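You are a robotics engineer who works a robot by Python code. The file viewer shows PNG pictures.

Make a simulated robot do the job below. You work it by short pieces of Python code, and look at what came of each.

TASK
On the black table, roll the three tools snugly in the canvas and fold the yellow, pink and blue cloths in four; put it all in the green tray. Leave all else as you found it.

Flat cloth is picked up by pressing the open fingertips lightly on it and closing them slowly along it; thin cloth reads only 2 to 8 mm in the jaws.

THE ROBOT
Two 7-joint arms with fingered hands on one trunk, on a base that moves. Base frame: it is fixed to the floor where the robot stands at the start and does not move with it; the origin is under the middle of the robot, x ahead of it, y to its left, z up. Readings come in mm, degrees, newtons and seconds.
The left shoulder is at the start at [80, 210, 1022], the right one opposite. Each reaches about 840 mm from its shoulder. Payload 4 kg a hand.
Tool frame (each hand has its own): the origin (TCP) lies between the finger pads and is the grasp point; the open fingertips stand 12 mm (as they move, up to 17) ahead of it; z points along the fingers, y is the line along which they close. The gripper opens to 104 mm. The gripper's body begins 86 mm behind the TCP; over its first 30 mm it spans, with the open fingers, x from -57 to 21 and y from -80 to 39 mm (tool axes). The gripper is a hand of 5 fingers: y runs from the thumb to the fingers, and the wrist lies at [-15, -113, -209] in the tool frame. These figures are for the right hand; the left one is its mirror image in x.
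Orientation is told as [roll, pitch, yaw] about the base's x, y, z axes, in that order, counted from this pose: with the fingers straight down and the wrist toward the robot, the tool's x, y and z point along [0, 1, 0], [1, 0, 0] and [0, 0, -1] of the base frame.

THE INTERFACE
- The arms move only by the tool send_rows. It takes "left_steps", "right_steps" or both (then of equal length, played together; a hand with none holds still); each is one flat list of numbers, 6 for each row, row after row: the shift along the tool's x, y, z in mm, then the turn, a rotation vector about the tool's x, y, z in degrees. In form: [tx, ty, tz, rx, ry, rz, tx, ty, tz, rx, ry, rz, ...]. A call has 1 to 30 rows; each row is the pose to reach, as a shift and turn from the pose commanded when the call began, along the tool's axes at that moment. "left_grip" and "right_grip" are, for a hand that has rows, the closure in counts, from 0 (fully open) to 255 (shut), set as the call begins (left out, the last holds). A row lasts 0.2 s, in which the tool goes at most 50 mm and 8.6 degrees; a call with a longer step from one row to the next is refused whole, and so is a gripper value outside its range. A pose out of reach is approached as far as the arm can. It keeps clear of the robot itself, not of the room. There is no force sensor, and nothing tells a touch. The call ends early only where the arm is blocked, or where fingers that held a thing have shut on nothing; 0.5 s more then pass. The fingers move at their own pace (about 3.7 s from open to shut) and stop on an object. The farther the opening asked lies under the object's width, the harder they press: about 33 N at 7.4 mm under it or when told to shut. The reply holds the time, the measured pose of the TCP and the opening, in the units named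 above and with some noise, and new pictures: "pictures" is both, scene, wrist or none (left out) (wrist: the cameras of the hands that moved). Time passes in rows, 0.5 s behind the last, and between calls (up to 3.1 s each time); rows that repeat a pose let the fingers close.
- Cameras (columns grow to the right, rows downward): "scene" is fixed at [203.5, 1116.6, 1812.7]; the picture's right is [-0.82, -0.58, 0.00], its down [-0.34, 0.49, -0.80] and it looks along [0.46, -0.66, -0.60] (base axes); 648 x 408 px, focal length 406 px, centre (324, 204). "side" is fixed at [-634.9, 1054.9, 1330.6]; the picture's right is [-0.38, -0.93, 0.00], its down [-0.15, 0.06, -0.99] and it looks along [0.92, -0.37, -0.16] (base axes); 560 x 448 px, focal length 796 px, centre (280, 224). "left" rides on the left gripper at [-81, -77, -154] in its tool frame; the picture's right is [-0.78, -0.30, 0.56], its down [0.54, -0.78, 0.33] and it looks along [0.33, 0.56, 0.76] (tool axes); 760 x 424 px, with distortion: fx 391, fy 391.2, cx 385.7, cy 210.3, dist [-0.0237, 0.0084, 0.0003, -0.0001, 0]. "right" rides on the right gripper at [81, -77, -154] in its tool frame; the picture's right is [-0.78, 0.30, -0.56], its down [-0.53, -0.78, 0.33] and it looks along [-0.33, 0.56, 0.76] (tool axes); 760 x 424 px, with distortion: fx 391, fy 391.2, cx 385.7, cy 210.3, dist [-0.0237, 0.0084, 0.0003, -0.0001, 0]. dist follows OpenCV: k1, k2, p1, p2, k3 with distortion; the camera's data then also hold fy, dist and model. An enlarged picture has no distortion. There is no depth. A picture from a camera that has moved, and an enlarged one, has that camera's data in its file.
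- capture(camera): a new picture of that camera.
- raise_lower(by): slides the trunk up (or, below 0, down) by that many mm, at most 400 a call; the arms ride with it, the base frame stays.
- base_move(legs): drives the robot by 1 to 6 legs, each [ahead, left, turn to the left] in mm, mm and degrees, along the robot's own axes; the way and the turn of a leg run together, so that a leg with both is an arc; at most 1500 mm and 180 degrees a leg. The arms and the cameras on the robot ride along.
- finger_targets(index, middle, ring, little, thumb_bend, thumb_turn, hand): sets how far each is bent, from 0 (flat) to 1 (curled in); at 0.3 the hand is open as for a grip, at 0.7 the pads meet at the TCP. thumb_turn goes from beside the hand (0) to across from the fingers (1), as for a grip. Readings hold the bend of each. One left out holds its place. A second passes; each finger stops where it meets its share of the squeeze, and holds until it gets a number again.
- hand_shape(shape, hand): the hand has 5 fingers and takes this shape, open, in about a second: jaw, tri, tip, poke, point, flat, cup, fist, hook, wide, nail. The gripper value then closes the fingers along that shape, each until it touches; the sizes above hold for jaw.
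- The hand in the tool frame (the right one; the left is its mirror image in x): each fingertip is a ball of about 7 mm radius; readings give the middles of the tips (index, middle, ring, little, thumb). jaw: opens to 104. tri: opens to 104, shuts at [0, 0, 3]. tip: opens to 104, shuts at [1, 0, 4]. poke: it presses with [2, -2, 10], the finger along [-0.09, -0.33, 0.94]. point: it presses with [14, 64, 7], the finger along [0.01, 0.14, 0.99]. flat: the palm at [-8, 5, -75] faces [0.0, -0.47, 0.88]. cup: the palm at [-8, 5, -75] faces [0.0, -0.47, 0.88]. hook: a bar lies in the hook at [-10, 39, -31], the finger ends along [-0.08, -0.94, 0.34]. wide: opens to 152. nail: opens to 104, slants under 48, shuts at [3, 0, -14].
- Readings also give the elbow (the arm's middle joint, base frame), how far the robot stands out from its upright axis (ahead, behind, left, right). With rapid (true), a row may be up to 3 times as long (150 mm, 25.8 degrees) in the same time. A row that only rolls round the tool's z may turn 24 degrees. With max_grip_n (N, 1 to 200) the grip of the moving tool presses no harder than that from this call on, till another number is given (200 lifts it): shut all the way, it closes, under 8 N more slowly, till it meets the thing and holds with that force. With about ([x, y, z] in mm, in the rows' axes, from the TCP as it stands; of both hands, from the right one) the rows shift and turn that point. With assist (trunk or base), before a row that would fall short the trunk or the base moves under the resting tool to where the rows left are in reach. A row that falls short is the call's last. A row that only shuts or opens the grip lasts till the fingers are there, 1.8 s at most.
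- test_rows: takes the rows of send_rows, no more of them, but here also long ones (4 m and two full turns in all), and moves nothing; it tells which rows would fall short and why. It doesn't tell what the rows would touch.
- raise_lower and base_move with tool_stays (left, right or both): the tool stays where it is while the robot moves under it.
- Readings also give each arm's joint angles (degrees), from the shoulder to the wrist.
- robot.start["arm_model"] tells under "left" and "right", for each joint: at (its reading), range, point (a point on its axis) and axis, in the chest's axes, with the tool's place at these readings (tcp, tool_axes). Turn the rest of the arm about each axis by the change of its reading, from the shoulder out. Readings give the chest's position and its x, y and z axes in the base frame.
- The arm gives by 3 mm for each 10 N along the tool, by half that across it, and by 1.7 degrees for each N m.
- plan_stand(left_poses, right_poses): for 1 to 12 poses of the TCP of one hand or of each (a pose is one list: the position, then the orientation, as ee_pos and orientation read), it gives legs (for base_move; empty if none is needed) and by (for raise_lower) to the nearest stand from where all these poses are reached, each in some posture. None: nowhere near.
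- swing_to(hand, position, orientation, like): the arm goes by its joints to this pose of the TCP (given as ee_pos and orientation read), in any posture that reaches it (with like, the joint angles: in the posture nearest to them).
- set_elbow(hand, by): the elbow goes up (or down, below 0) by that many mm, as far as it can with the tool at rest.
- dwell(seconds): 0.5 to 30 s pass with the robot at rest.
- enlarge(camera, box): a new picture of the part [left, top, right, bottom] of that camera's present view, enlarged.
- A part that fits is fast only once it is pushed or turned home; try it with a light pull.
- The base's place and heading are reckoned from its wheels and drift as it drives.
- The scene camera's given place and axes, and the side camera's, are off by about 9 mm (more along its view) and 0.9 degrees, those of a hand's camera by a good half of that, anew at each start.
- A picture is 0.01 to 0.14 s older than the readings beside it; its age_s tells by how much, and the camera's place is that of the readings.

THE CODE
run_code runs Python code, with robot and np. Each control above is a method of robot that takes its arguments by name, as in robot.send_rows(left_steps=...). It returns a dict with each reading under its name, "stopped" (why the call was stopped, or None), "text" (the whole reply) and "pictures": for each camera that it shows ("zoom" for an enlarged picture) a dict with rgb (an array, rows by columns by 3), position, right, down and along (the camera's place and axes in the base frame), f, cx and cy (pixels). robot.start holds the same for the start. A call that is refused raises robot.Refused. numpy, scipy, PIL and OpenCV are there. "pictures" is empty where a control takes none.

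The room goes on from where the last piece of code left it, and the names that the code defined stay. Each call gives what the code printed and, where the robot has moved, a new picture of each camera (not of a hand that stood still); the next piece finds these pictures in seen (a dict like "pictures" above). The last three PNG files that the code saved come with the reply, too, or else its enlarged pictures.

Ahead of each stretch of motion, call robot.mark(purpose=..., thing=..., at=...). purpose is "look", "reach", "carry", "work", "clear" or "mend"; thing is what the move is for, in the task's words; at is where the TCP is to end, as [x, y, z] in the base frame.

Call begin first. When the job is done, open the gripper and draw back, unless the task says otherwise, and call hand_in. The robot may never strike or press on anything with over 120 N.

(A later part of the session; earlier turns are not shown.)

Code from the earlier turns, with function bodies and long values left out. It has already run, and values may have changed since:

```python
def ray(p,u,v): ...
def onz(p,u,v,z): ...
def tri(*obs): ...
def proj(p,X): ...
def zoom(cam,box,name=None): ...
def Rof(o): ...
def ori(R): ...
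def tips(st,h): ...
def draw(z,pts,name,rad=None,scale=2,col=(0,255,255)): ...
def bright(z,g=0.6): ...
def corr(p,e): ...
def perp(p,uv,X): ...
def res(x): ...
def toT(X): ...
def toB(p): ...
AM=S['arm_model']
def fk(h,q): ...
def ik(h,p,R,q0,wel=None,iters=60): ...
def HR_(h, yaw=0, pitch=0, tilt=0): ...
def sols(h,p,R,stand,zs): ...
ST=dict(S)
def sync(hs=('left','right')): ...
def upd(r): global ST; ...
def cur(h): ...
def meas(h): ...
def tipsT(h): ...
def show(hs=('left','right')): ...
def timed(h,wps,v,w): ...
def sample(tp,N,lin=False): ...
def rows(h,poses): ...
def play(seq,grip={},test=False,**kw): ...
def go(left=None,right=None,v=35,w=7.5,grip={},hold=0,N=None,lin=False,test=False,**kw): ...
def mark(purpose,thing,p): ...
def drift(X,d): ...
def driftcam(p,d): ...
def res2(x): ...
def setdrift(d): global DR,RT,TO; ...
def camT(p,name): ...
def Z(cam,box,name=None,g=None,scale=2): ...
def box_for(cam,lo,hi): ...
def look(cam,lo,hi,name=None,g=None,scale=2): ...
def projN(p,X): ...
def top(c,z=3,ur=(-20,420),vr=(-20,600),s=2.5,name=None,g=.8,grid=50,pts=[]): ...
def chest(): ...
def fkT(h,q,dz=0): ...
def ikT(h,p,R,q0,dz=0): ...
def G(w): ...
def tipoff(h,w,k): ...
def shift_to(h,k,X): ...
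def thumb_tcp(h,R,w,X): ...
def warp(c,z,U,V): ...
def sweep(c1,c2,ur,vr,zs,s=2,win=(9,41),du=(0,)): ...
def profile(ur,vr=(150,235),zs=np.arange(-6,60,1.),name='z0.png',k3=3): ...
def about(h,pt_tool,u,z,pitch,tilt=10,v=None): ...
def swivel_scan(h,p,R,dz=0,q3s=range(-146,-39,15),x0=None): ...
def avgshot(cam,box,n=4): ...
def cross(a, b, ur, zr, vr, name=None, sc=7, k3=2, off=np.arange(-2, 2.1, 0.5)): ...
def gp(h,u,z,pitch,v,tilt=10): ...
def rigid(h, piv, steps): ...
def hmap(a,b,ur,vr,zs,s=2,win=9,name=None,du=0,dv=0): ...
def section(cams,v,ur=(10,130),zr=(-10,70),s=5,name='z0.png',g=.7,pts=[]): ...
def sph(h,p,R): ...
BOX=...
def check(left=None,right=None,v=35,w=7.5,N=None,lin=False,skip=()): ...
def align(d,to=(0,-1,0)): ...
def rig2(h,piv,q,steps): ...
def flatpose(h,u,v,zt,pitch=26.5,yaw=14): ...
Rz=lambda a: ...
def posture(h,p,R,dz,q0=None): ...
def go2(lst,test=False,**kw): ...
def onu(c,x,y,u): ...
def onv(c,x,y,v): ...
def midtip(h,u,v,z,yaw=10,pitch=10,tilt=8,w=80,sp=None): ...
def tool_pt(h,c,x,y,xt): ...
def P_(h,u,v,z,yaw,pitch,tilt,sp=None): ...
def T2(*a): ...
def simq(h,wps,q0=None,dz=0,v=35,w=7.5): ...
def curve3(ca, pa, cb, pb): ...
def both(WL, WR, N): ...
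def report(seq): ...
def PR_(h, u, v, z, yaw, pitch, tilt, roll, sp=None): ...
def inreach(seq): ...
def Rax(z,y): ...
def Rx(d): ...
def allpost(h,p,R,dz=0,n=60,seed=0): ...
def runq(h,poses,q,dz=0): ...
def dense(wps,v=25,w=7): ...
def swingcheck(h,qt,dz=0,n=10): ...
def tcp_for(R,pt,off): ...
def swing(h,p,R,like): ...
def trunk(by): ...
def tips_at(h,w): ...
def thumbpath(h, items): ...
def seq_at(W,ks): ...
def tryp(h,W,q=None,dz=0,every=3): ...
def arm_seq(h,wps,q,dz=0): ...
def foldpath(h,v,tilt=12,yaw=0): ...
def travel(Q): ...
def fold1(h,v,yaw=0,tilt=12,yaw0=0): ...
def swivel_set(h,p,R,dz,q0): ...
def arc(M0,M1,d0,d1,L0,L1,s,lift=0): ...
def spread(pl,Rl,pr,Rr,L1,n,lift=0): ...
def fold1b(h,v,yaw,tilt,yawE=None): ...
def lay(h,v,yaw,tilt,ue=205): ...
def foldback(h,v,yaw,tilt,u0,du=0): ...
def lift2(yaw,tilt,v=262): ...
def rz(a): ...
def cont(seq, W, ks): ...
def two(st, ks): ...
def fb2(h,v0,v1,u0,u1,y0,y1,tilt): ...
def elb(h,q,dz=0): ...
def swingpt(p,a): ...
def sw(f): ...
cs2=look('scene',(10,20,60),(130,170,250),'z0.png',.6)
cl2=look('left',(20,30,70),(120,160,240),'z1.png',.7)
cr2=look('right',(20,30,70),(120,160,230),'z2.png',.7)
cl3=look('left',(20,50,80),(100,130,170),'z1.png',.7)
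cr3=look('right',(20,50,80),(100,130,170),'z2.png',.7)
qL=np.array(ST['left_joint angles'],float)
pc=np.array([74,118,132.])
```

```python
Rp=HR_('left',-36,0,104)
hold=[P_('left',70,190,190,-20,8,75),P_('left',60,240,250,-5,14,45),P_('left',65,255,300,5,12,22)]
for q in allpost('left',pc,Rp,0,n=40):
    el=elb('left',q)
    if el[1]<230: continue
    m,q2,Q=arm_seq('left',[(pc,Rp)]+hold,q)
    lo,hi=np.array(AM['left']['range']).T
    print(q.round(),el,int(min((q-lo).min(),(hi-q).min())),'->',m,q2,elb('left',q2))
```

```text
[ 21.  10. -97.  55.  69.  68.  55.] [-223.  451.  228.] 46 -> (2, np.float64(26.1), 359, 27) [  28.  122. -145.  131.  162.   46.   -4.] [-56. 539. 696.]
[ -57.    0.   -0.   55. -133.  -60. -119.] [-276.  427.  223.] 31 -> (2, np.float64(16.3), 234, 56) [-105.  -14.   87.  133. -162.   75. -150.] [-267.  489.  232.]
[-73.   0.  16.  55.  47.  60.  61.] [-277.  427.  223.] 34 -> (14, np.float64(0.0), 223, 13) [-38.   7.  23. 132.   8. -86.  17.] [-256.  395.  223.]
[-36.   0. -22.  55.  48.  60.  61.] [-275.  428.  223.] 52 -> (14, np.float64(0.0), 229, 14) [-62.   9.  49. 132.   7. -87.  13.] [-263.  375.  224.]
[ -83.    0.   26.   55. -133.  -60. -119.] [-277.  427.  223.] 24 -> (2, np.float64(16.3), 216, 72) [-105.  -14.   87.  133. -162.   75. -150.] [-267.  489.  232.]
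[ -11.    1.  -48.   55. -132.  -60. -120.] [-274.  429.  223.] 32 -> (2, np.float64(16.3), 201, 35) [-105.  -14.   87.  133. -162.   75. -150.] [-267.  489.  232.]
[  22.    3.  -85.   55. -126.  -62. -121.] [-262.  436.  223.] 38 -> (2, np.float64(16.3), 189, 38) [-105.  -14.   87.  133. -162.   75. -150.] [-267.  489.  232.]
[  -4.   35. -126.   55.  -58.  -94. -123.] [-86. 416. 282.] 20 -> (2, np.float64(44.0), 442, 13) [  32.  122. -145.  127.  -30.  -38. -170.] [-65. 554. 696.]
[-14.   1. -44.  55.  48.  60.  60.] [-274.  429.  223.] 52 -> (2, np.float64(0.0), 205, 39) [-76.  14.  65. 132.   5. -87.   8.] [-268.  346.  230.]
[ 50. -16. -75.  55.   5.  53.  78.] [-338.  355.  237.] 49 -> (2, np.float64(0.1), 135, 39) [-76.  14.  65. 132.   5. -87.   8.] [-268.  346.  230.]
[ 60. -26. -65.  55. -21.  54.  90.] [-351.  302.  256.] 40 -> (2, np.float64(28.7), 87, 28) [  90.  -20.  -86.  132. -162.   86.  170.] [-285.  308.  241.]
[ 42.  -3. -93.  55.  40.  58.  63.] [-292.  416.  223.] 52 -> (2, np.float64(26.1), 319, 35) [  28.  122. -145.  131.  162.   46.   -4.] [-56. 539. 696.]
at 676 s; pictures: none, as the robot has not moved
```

```python
def swingpath(h,qt,dz=0,n=10):
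    q0=np.array(ST[h+'_joint angles'],float);o='left' if h=='right' else 'right';So,ro=sph(o,*cur(o))
    for s_ in np.linspace(0,1,n+1):
        t,R_,P=fkT(h,q0+(np.array(qt)-q0)*s_,dz);S_,r_=sph(h,t,R_);res={}
        for k,(lo,hi) in BOX.items():
            d=(np.linalg.norm(np.maximum(np.maximum(np.array(lo)-S_,S_-np.array(hi)),0),axis=1)-r_).min()
            if d<80: res[k]=int(d)
        res['other']=int((np.linalg.norm(S_[:,None]-So[None],axis=2)-r_[:,None]-ro[None]).min())
        print(t.round(0),R_[:,2].round(1),P[3].round(0),res)
for pp,o in (((-5,235,125),(-30,2,98)),((-20,270,130),(-20,5,90))):
    R=HR_('left',*o)
    qt,e=ikT('left',np.array(pp,float),R,np.array([-20,-5,-30,65,45,50,60.]),0);print(qt.round(),e);swingpath('left',qt)
```

```text
[-40. -27.  -1.  74.  22.  52.  77.] 0.013365443863286997
[ 25. 300. 115.] [ 0.1 -1.  -0.2] [-288.  285.  251.] {'table': 74, 'other': 110}
[ 26. 278.  68.] [ 0.1 -1.  -0.3] [-315.  290.  252.] {'table': 24, 'other': 105}
[ 20. 265.  22.] [ 0.1 -0.9 -0.4] [-341.  301.  254.] {'table': -19, 'other': 93}
[ 12. 263. -19.] [ 0.1 -0.9 -0.4] [-364.  317.  255.] {'table': -34, 'other': 94}
[  6. 272. -47.] [ 0.2 -0.8 -0.5] [-384.  338.  256.] {'table': -27, 'other': 96}
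[  7. 285. -60.] [ 0.3 -0.7 -0.6] [-399.  363.  257.] {'table': -17, 'other': 98}
[ 14. 295. -54.] [ 0.4 -0.7 -0.6] [-409.  392.  259.] {'table': -19, 'other': 95}
[ 25. 296. -29.] [ 0.5 -0.7 -0.5] [-412.  422.  260.] {'table': -23, 'other': 90}
[ 30. 284.  13.] [ 0.6 -0.7 -0.4] [-409.  453.  261.] {'table': -23, 'other': 82}
[ 22. 261.  66.] [ 0.6 -0.8 -0.1] [-399.  483.  263.] {'table': 14, 'other': 87}
[ -5. 235. 125.] [ 0.5 -0.9  0.1] [-383.  510.  264.] {'table': 61, 'other': 73}
[-59. -37.  14.  83.  20.  47.  80.] 0.017244123938934843
[ 25. 300. 115.] [ 0.1 -1.  -0.2] [-288.  285.  251.] {'table': 74, 'other': 110}
[ 18. 270.  70.] [ 0.1 -1.  -0.3] [-320.  287.  255.] {'table': 25, 'other': 100}
[  1. 252.  23.] [ 0.1 -0.9 -0.3] [-353.  297.  259.] {'table': -18, 'other': 85}
[-21. 250. -18.] [ 0.1 -0.9 -0.4] [-383.  316.  263.] {'table': -18, 'other': 87}
[-39. 263. -50.] [ 0.1 -0.8 -0.5] [-409.  343.  268.] {'table': 8, 'other': 97}
[-47. 286. -65.] [ 0.2 -0.8 -0.6] [-429.  378.  272.] {'table': 24, 'other': 107}
[-42. 309. -60.] [ 0.3 -0.7 -0.7] [-439.  418.  277.] {'table': 19, 'other': 113}
[-27. 322. -36.] [ 0.4 -0.7 -0.6] [-439.  460.  282.] {'table': 5, 'other': 113}
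[-11. 319.   8.] [ 0.5 -0.7 -0.5] [-428.  504.  286.] {'table': -1, 'other': 112}
[ -6. 299.  65.] [ 0.5 -0.8 -0.3] [-406.  544.  291.] {'table': 26, 'other': 118}
[-20. 270. 130.] [ 0.3 -0.9  0. ] [-373.  579.  296.] {'table': 75, 'other': 74}
at 676 s; pictures: none, as the robot has not moved
```

```python
W=[P_('left',5,375,205,-5,12,70)]
s=seq_at({'left':W},[5])
pp=np.array([-10,330,195.]);Rq=HR_('left',-18,6,88)
qt,e=ikT('left',pp,Rq,np.array([-35,-25,-5,85,25,45,75.]),0);print(qt.round(),e,elb('left',qt))
Wn=[(pc-100*Rp[:,2]+[0,22,0],HR_('left',-32,2,100)),(pc-50*Rp[:,2],Rp),(pc,Rp)]
m,q2,Q=arm_seq('left',[(pp,Rq)]+Wn,qt);print(m,q2,elb('left',q2));m,q3,Q=arm_seq('left',[(pc,Rp)]+hold,Q[-1]);print(m,q3,elb('left',q3))
if inreach(s):
    mark('reach','yellow cloth',pp);play(s)
    try:
        r=swing('left',pp,Rq,qt)
    except robot.Refused as ex: print('refused',ex)
show()
```

```text
[-62. -51.  24.  97.  17.  41.  90.] 0.010604903665988827 [-389.  625.  349.]
(21, np.float64(0.0), 243, 6) [-46.   0. -11.  55.  48.  60.  61.] [-277.  429.  223.]
(14, np.float64(0.0), 233, 13) [-55.   8.  41. 132.   7. -87.  15.] [-261.  383.  224.]
left t 683.0 pos [ -9.8 330.3 195.1] err [0.2 0.3 0.1] rot err [ 0.2 -0.   0.1] open 45.0 elbow [-390.  626.  349.] q [-62. -51.  24.  98.  17.  41.  89.]
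right t 683.0 pos [ 80.7  81.1 214.8] err [ 0.7  1.1 -0.2] rot err [-0.1 -0.1 -0. ] open 0.0 elbow [-239.   10.  224.] q [-41.   9.  -8. 100. -63. -96.   0.]
at 683 s; pictures: scene, left, side
```

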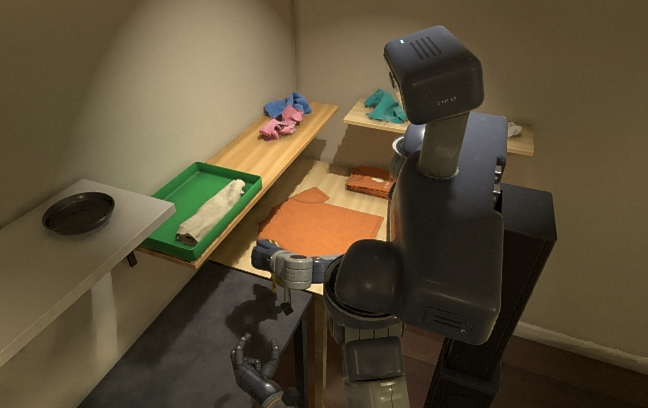

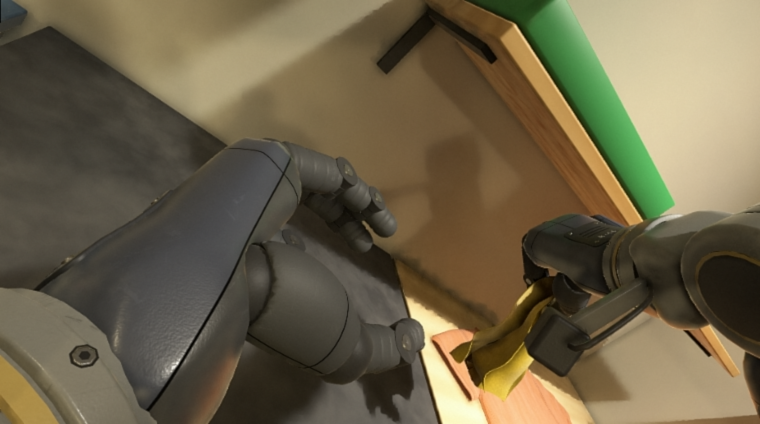

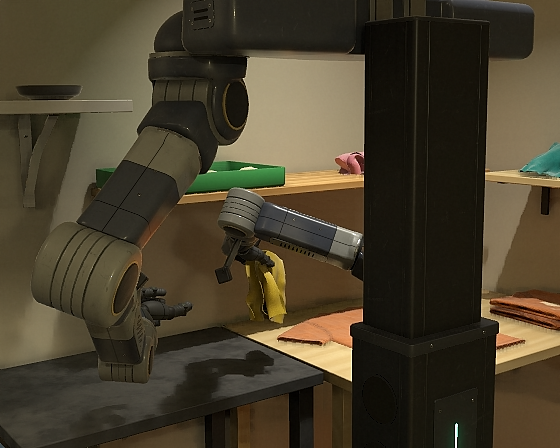

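```python
W=[P_('left',-8,300,130,-24,4,95),(pc-105*Rp[:,2]+[0,12,4],HR_('left',-34,1,102)),(pc-52*Rp[:,2],Rp)]
s=seq_at({'left':W},[3,6,10]);ok=inreach(s);s1=dict(s);s1['right']=[cur('right')]*10;report(s1)
if ok:
    mark('reach','yellow cloth',pc);play(s,{'left':G(40)})
show();print(tipsT('left'))
cs3=look('scene',(30,75,90),(105,165,175),'z0.png',.6)
cl3=look('left',(20,70,90),(100,150,170),'z1.png',.7)
cr3=look('right',(20,70,90),(110,160,170),'z2.png',.7)
```

```text
rows 10 span 129 266 {'hands': (64, 9, (0, 0)), 'ltable': (43, 6, 8)}
left t 686.1 pos [ 43.9 158.6 119. ] err [-0.4 -0.2 -0.4] rot err [ 0.1  0.1 -0. ] open 41.6 elbow [-308.  453.  228.] q [-40.  -7. -14.  58.  42.  62.  65.]
right t 686.1 pos [ 80.7  80.2 214.7] err [ 0.7  0.2 -0.3] rot err [-0.1 -0.1 -0. ] open 0.0 elbow [-239.   10.  224.] q [-41.   9.  -8. 100. -63. -96.   0.]
[[ 67.9 174.1 129.4]
 [ 70.  170.4 111.4]
 [ 10.3 192.8  81.1]
 [  7.9 194.8  69.3]
 [ 22.3 139.7 120.7]]
at 686 s; pictures: scene, left, side, z0.png, z1.png, z2.png
```

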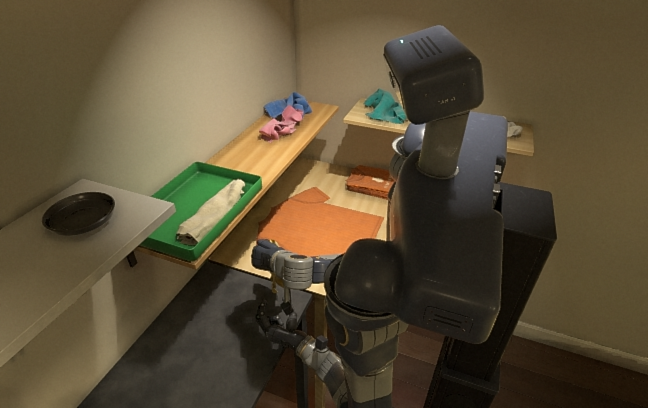

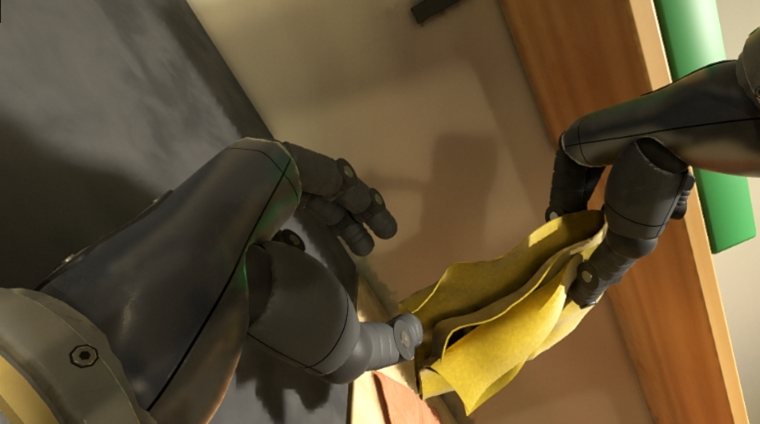

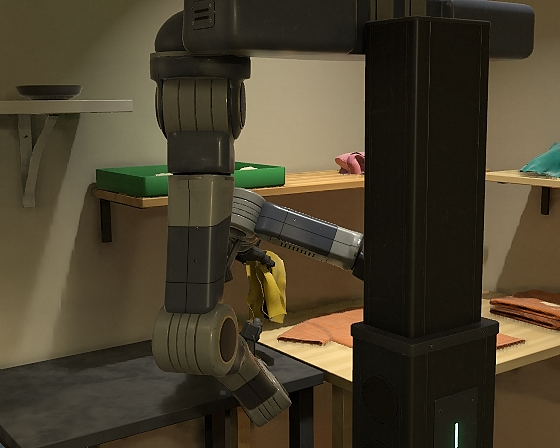

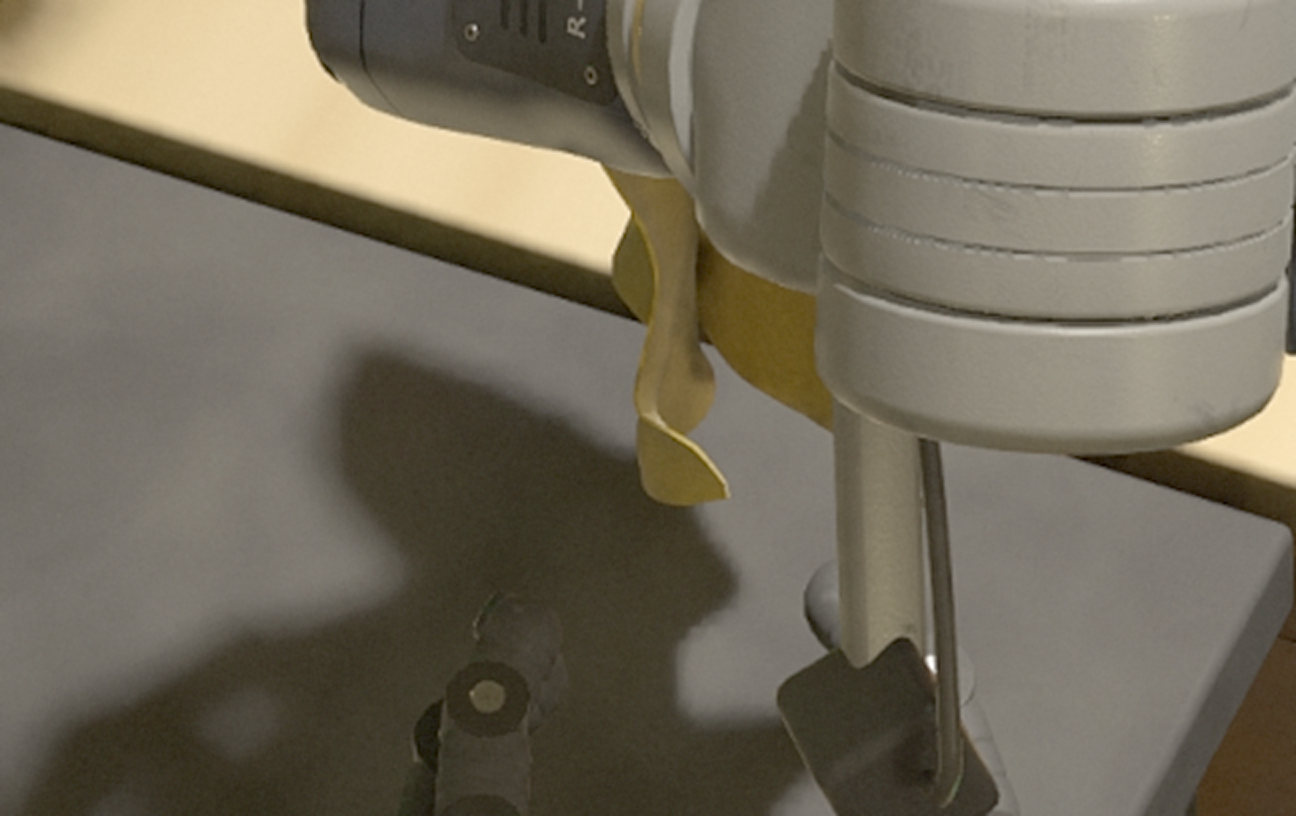

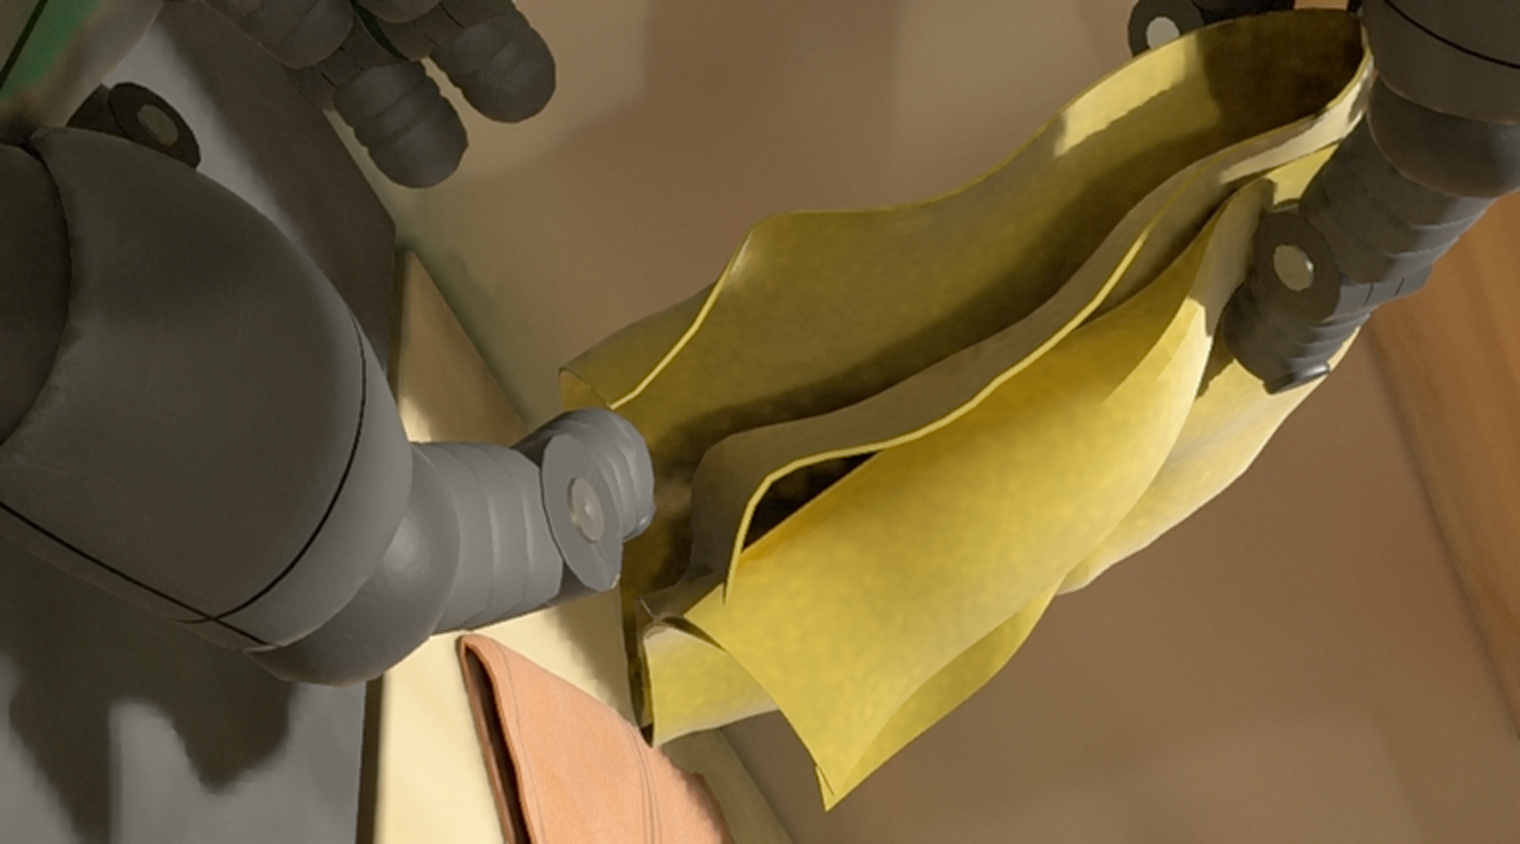

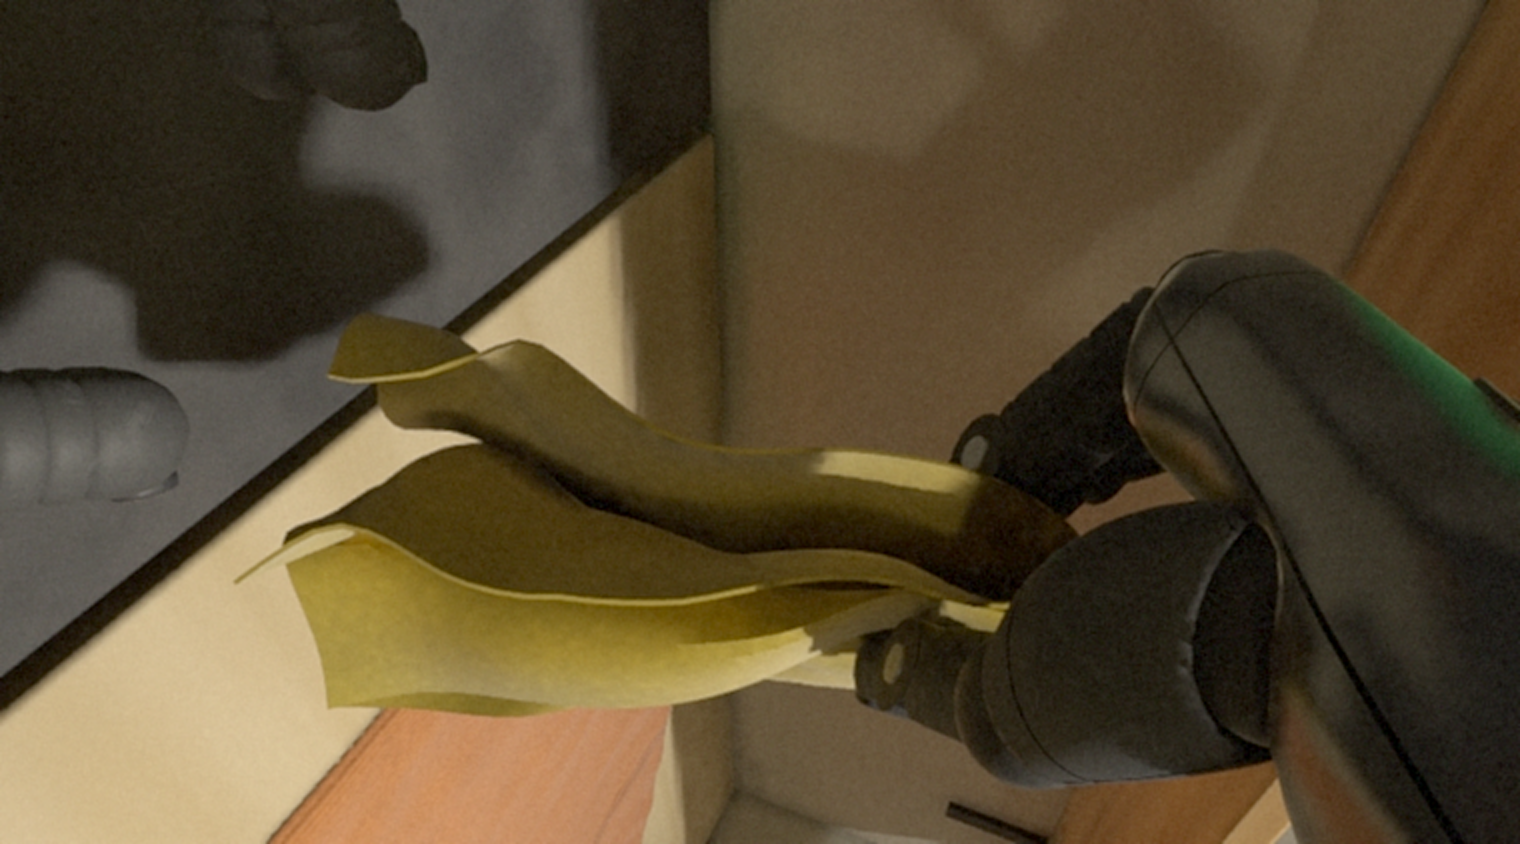

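```python
show(['left','right'])
print(hold, pc)
```

```text
left t 686.1 pos [ 43.9 158.6 119. ] err [-0.4 -0.2 -0.4] rot err [ 0.1  0.1 -0. ] open 41.6 elbow [-308.  453.  228.] q [-40.  -7. -14.  58.  42.  62.  65.]
right t 686.1 pos [ 80.7  80.2 214.7] err [ 0.7  0.2 -0.3] rot err [-0.1 -0.1 -0. ] open 0.0 elbow [-239.   10.  224.] q [-41.   9.  -8. 100. -63. -96.   0.]
[(array([ 70., 190., 190.]), array([[ 0. ,  0.9,  0.4],
       [ 0.3,  0.3, -0.9],
       [-1. ,  0.1, -0.3]])), (array([ 60., 240., 250.]), array([[ 0.1,  1. ,  0.2],
       [ 0.7,  0.1, -0.7],
       [-0.7,  0.2, -0.7]])), (array([ 65., 255., 300.]), array([[ 0.2,  1. ,  0.2],
       [ 0.9, -0.1, -0.4],
       [-0.4,  0.2, -0.9]]))] [ 74. 118. 132.]
at 686 s; pictures: none, as the robot has not moved
```

```python
cs=look('scene',(-20,20,60),(130,220,240),'z0.png',.8)
cl=look('left',(10,60,90),(100,160,200),'z1.png',.9)
cr=look('right',(10,60,90),(100,160,200),'z2.png',.9)
print(tipsT('left').round())
```

```text
[[ 68. 174. 129.]
 [ 70. 170. 111.]
 [ 10. 193.  81.]
 [  8. 195.  69.]
 [ 22. 140. 121.]]
at 686 s; pictures: z0.png, z1.png, z2.png
```

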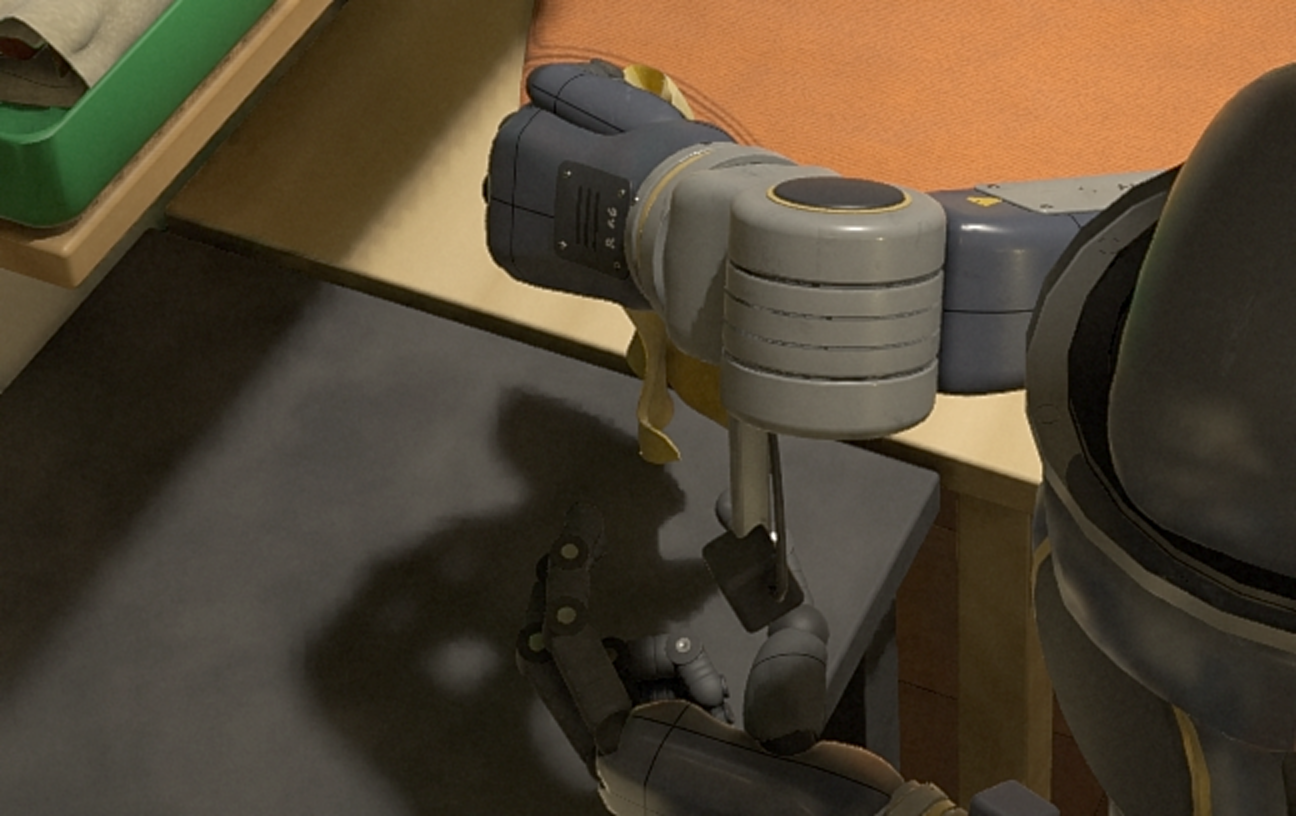

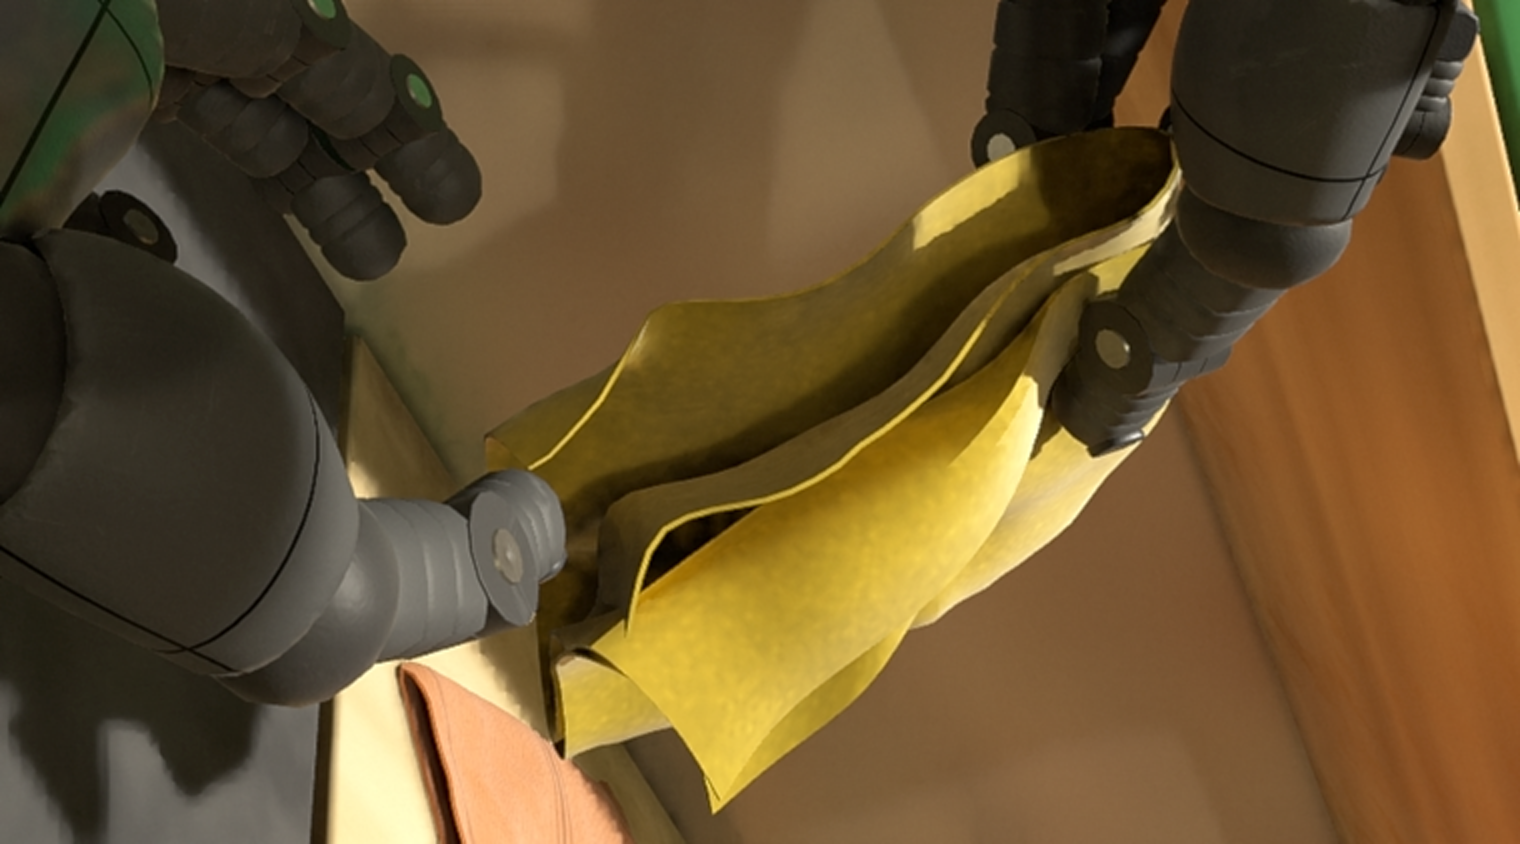

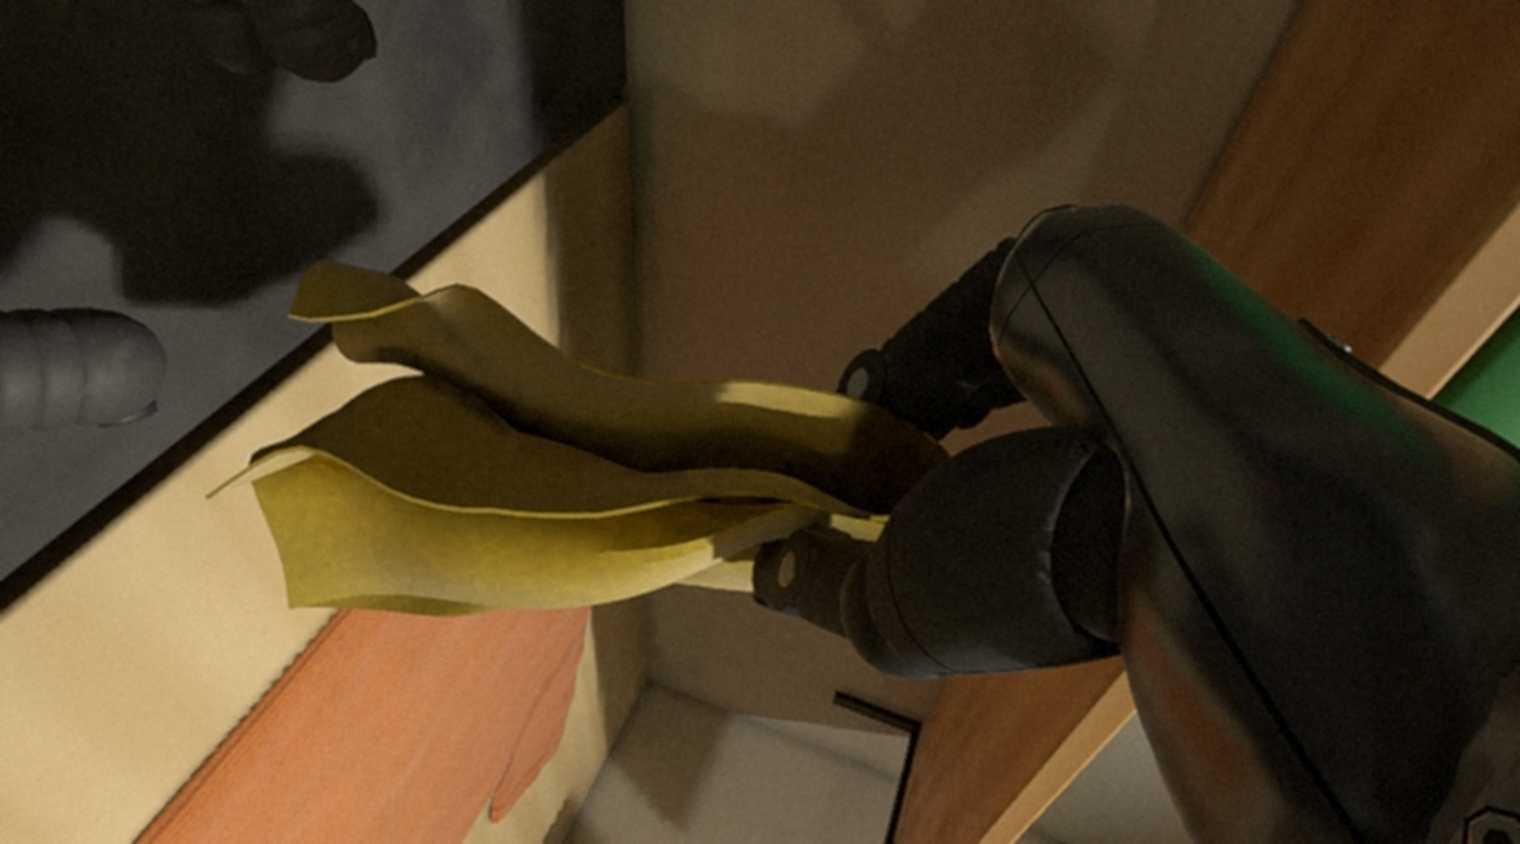

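```python
import cv2
from PIL import Image
def ov(c,pts,name,g=.8,scale=2,r=7):
    im=np.clip((c['rgb']/255.)**g*255,0,255).astype(np.uint8)
    im=cv2.resize(im,None,fx=scale,fy=scale,interpolation=cv2.INTER_CUBIC)
    for X,col in pts:
        x,y=proj(c,np.array(X,float))[:2]
        d=np.dot(toB(np.array(X,float))-np.array(c['position']),c['along'])
        cv2.circle(im,(int(x*scale),int(y*scale)),max(2,int(r*c['f']/d*scale)),col,1,cv2.LINE_AA)
    Image.fromarray(im).save(name)
p0,Rp=cur('left'); t=tipsT('left')
pts=[]
for s in (0,.33,.66,1):
    d=(pc-p0)*s
    pts+= [(t[0]+d,(255,0,0)),(t[1]+d,(0,255,0)),(t[4]+d,(0,160,255))]
pts.append((pc,(255,255,255)))
ov(cs,pts,'z0.png');ov(cl,pts,'z1.png');ov(cr,pts,'z2.png')
print(Rp.round(2))
```

```text
[[ 0.1  0.8  0.6]
 [-0.2  0.6 -0.8]
 [-1.   0.   0.2]]
at 686 s; pictures: z0.png, z1.png, z2.png
```

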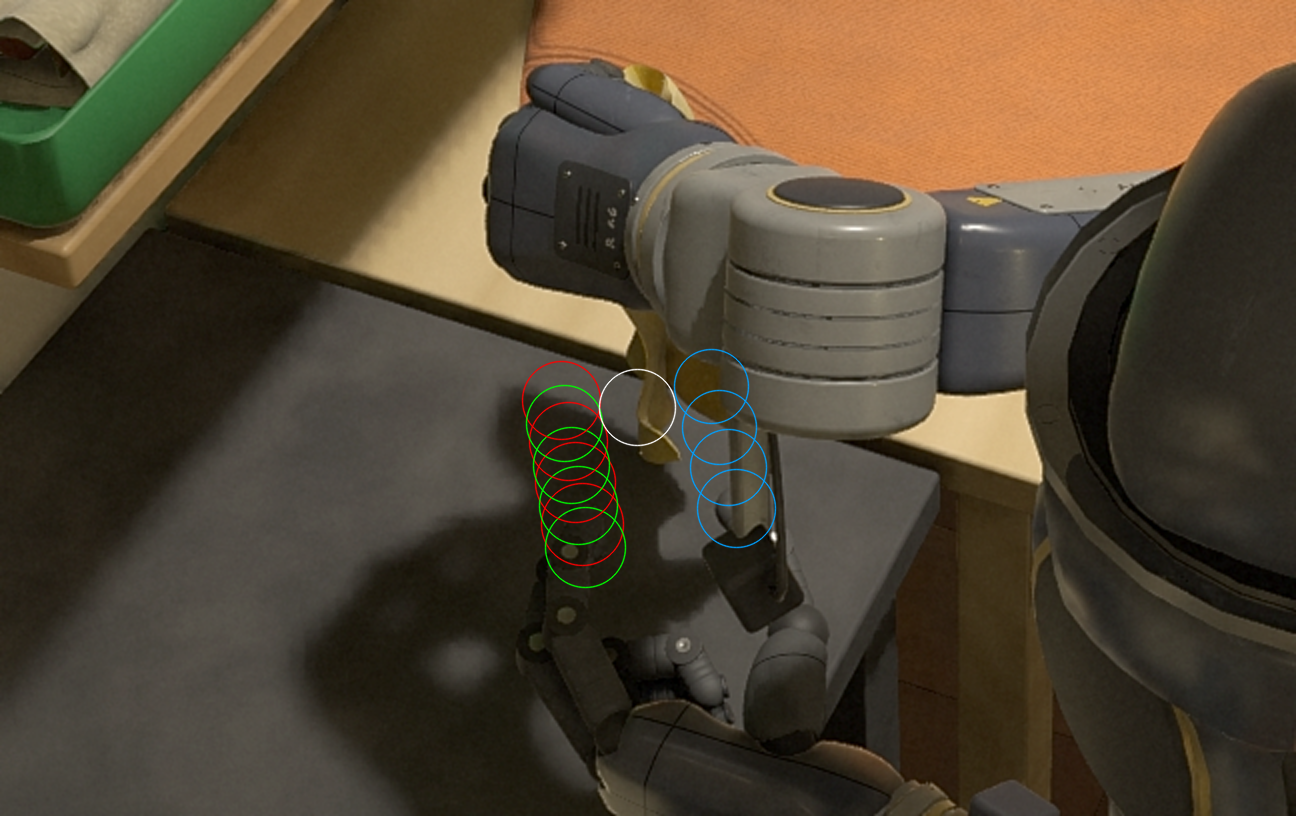

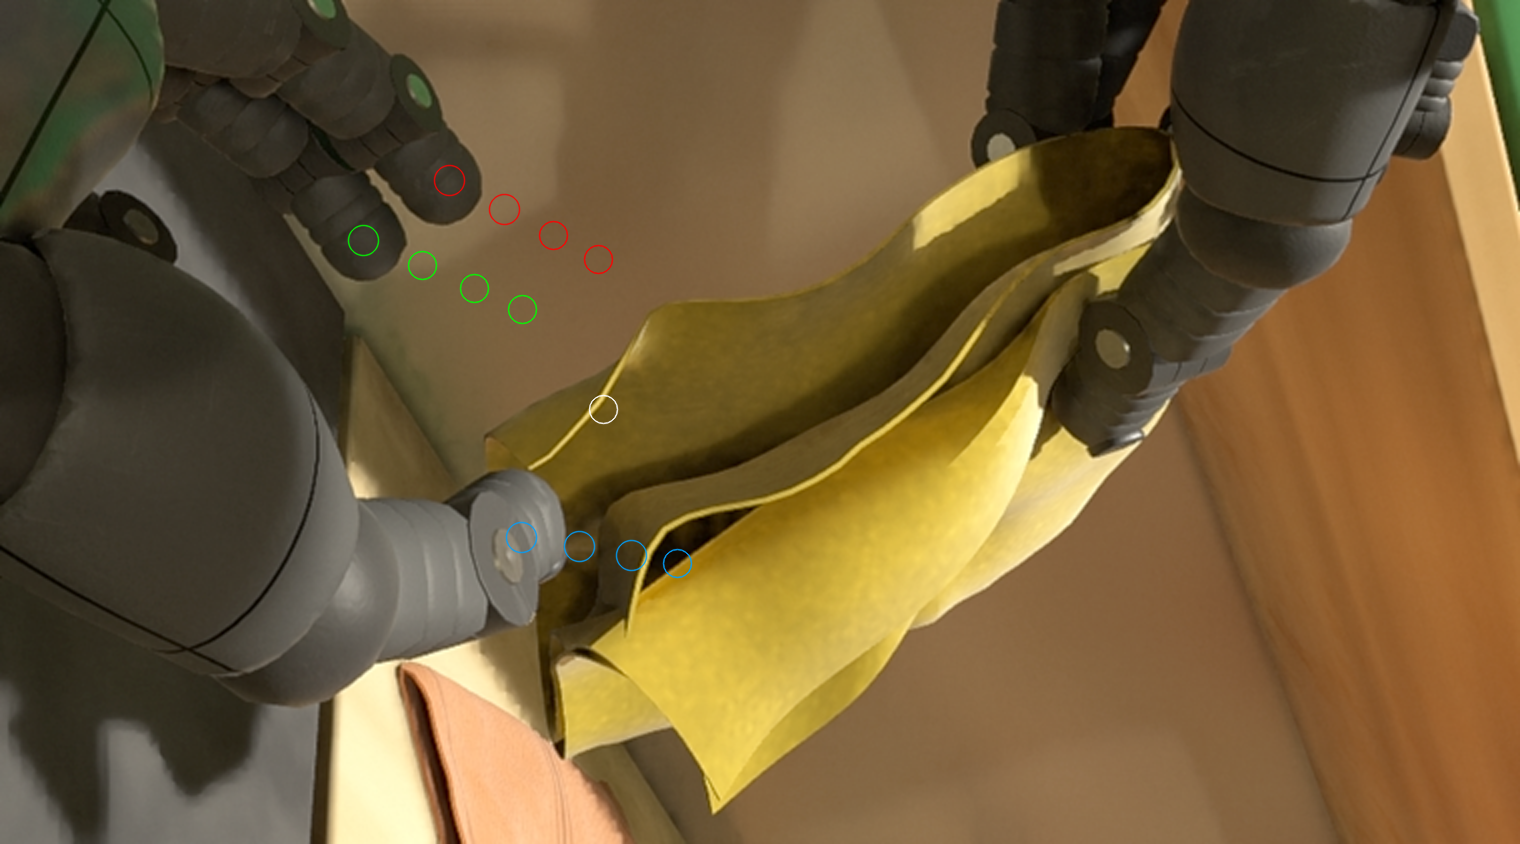

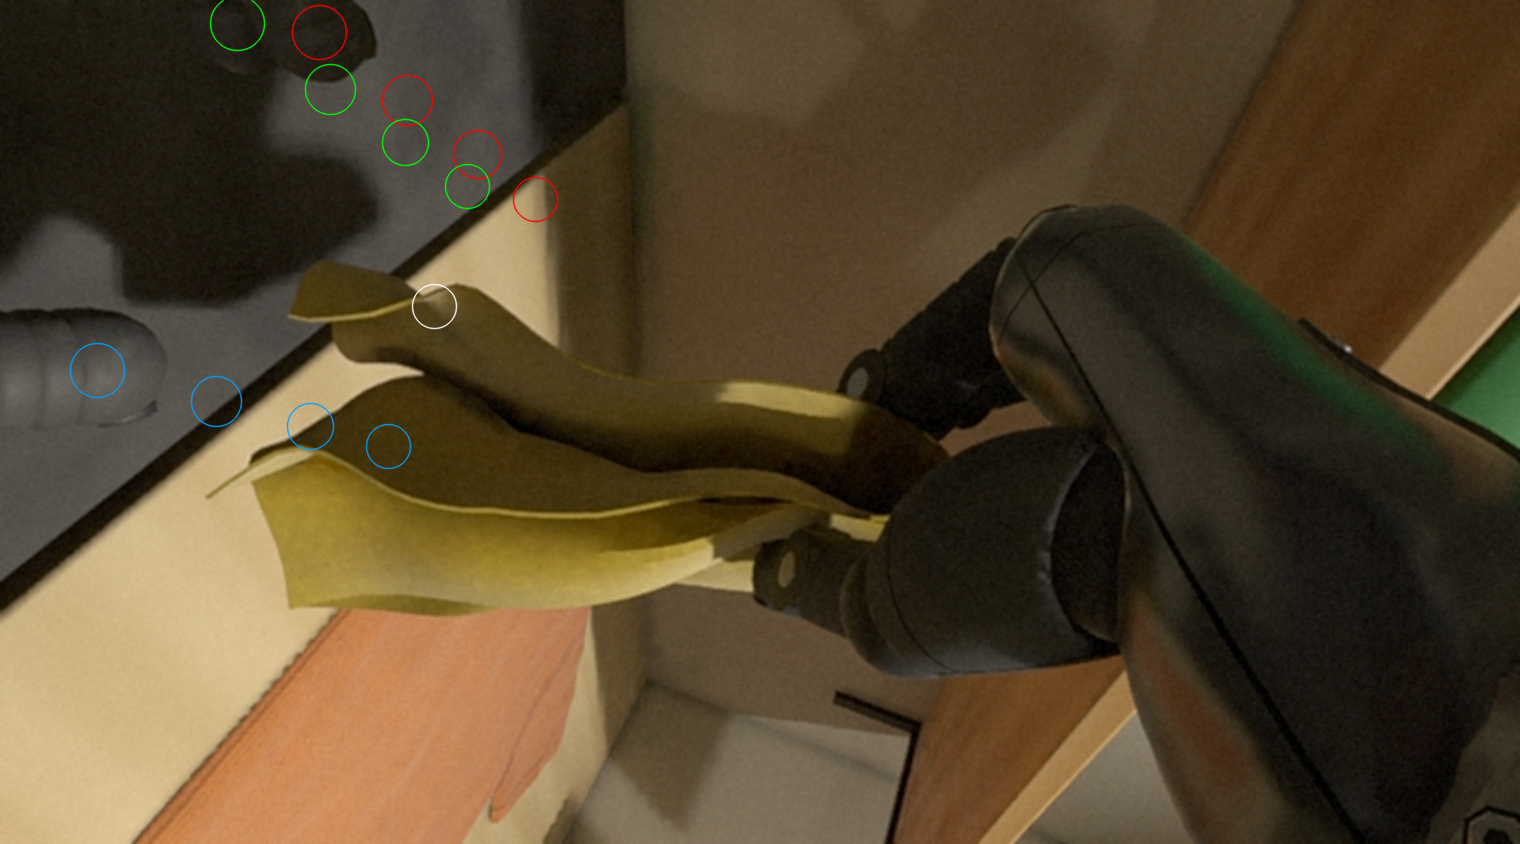

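```python
def ov(c,pts,name,g=.8,scale=2,r=7):
    im=np.clip((c['rgb']/255.)**g*255,0,255).astype(np.uint8)
    im=cv2.resize(im,None,fx=scale,fy=scale,interpolation=cv2.INTER_CUBIC)
    for X,col in pts:
        x,y=proj(c,np.array(X,float))[:2]
        d=np.dot(np.array(X,float)-np.array(c['position']),c['along'])
        cv2.circle(im,(int(x*scale),int(y*scale)),max(2,int(r*c['f']/d*scale)),col,1,cv2.LINE_AA)
    Image.fromarray(im).save(name)
pc2=pc+4*Rp[:,1]+2*Rp[:,2]
check(left=[(pc2,Rp)],N=4)
mark('mend','yellow cloth: outer corner, to hang it open again',pc2)
go(left=[(pc2,Rp)],N=4)
show(['left'])
cs=look('scene',(-20,20,60),(130,220,240),'z0.png',.8)
cl=look('left',(10,60,90),(100,160,200),'z1.png',.9)
cr=look('right',(10,60,90),(100,160,200),'z2.png',.9)
```

```text
rows 4 {'hands': (33, 3, (0, 0))}
left t 687.5 pos [ 78.2 118.4 132.3] err [-0.2 -0.4 -0.2] rot err [ 0.2  0.  -0. ] open 41.6 elbow [-275.  427.  223.] q [-40.   1. -17.  55.  47.  60.  60.]
at 688 s; pictures: scene, left, side, z0.png, z1.png, z2.png
```

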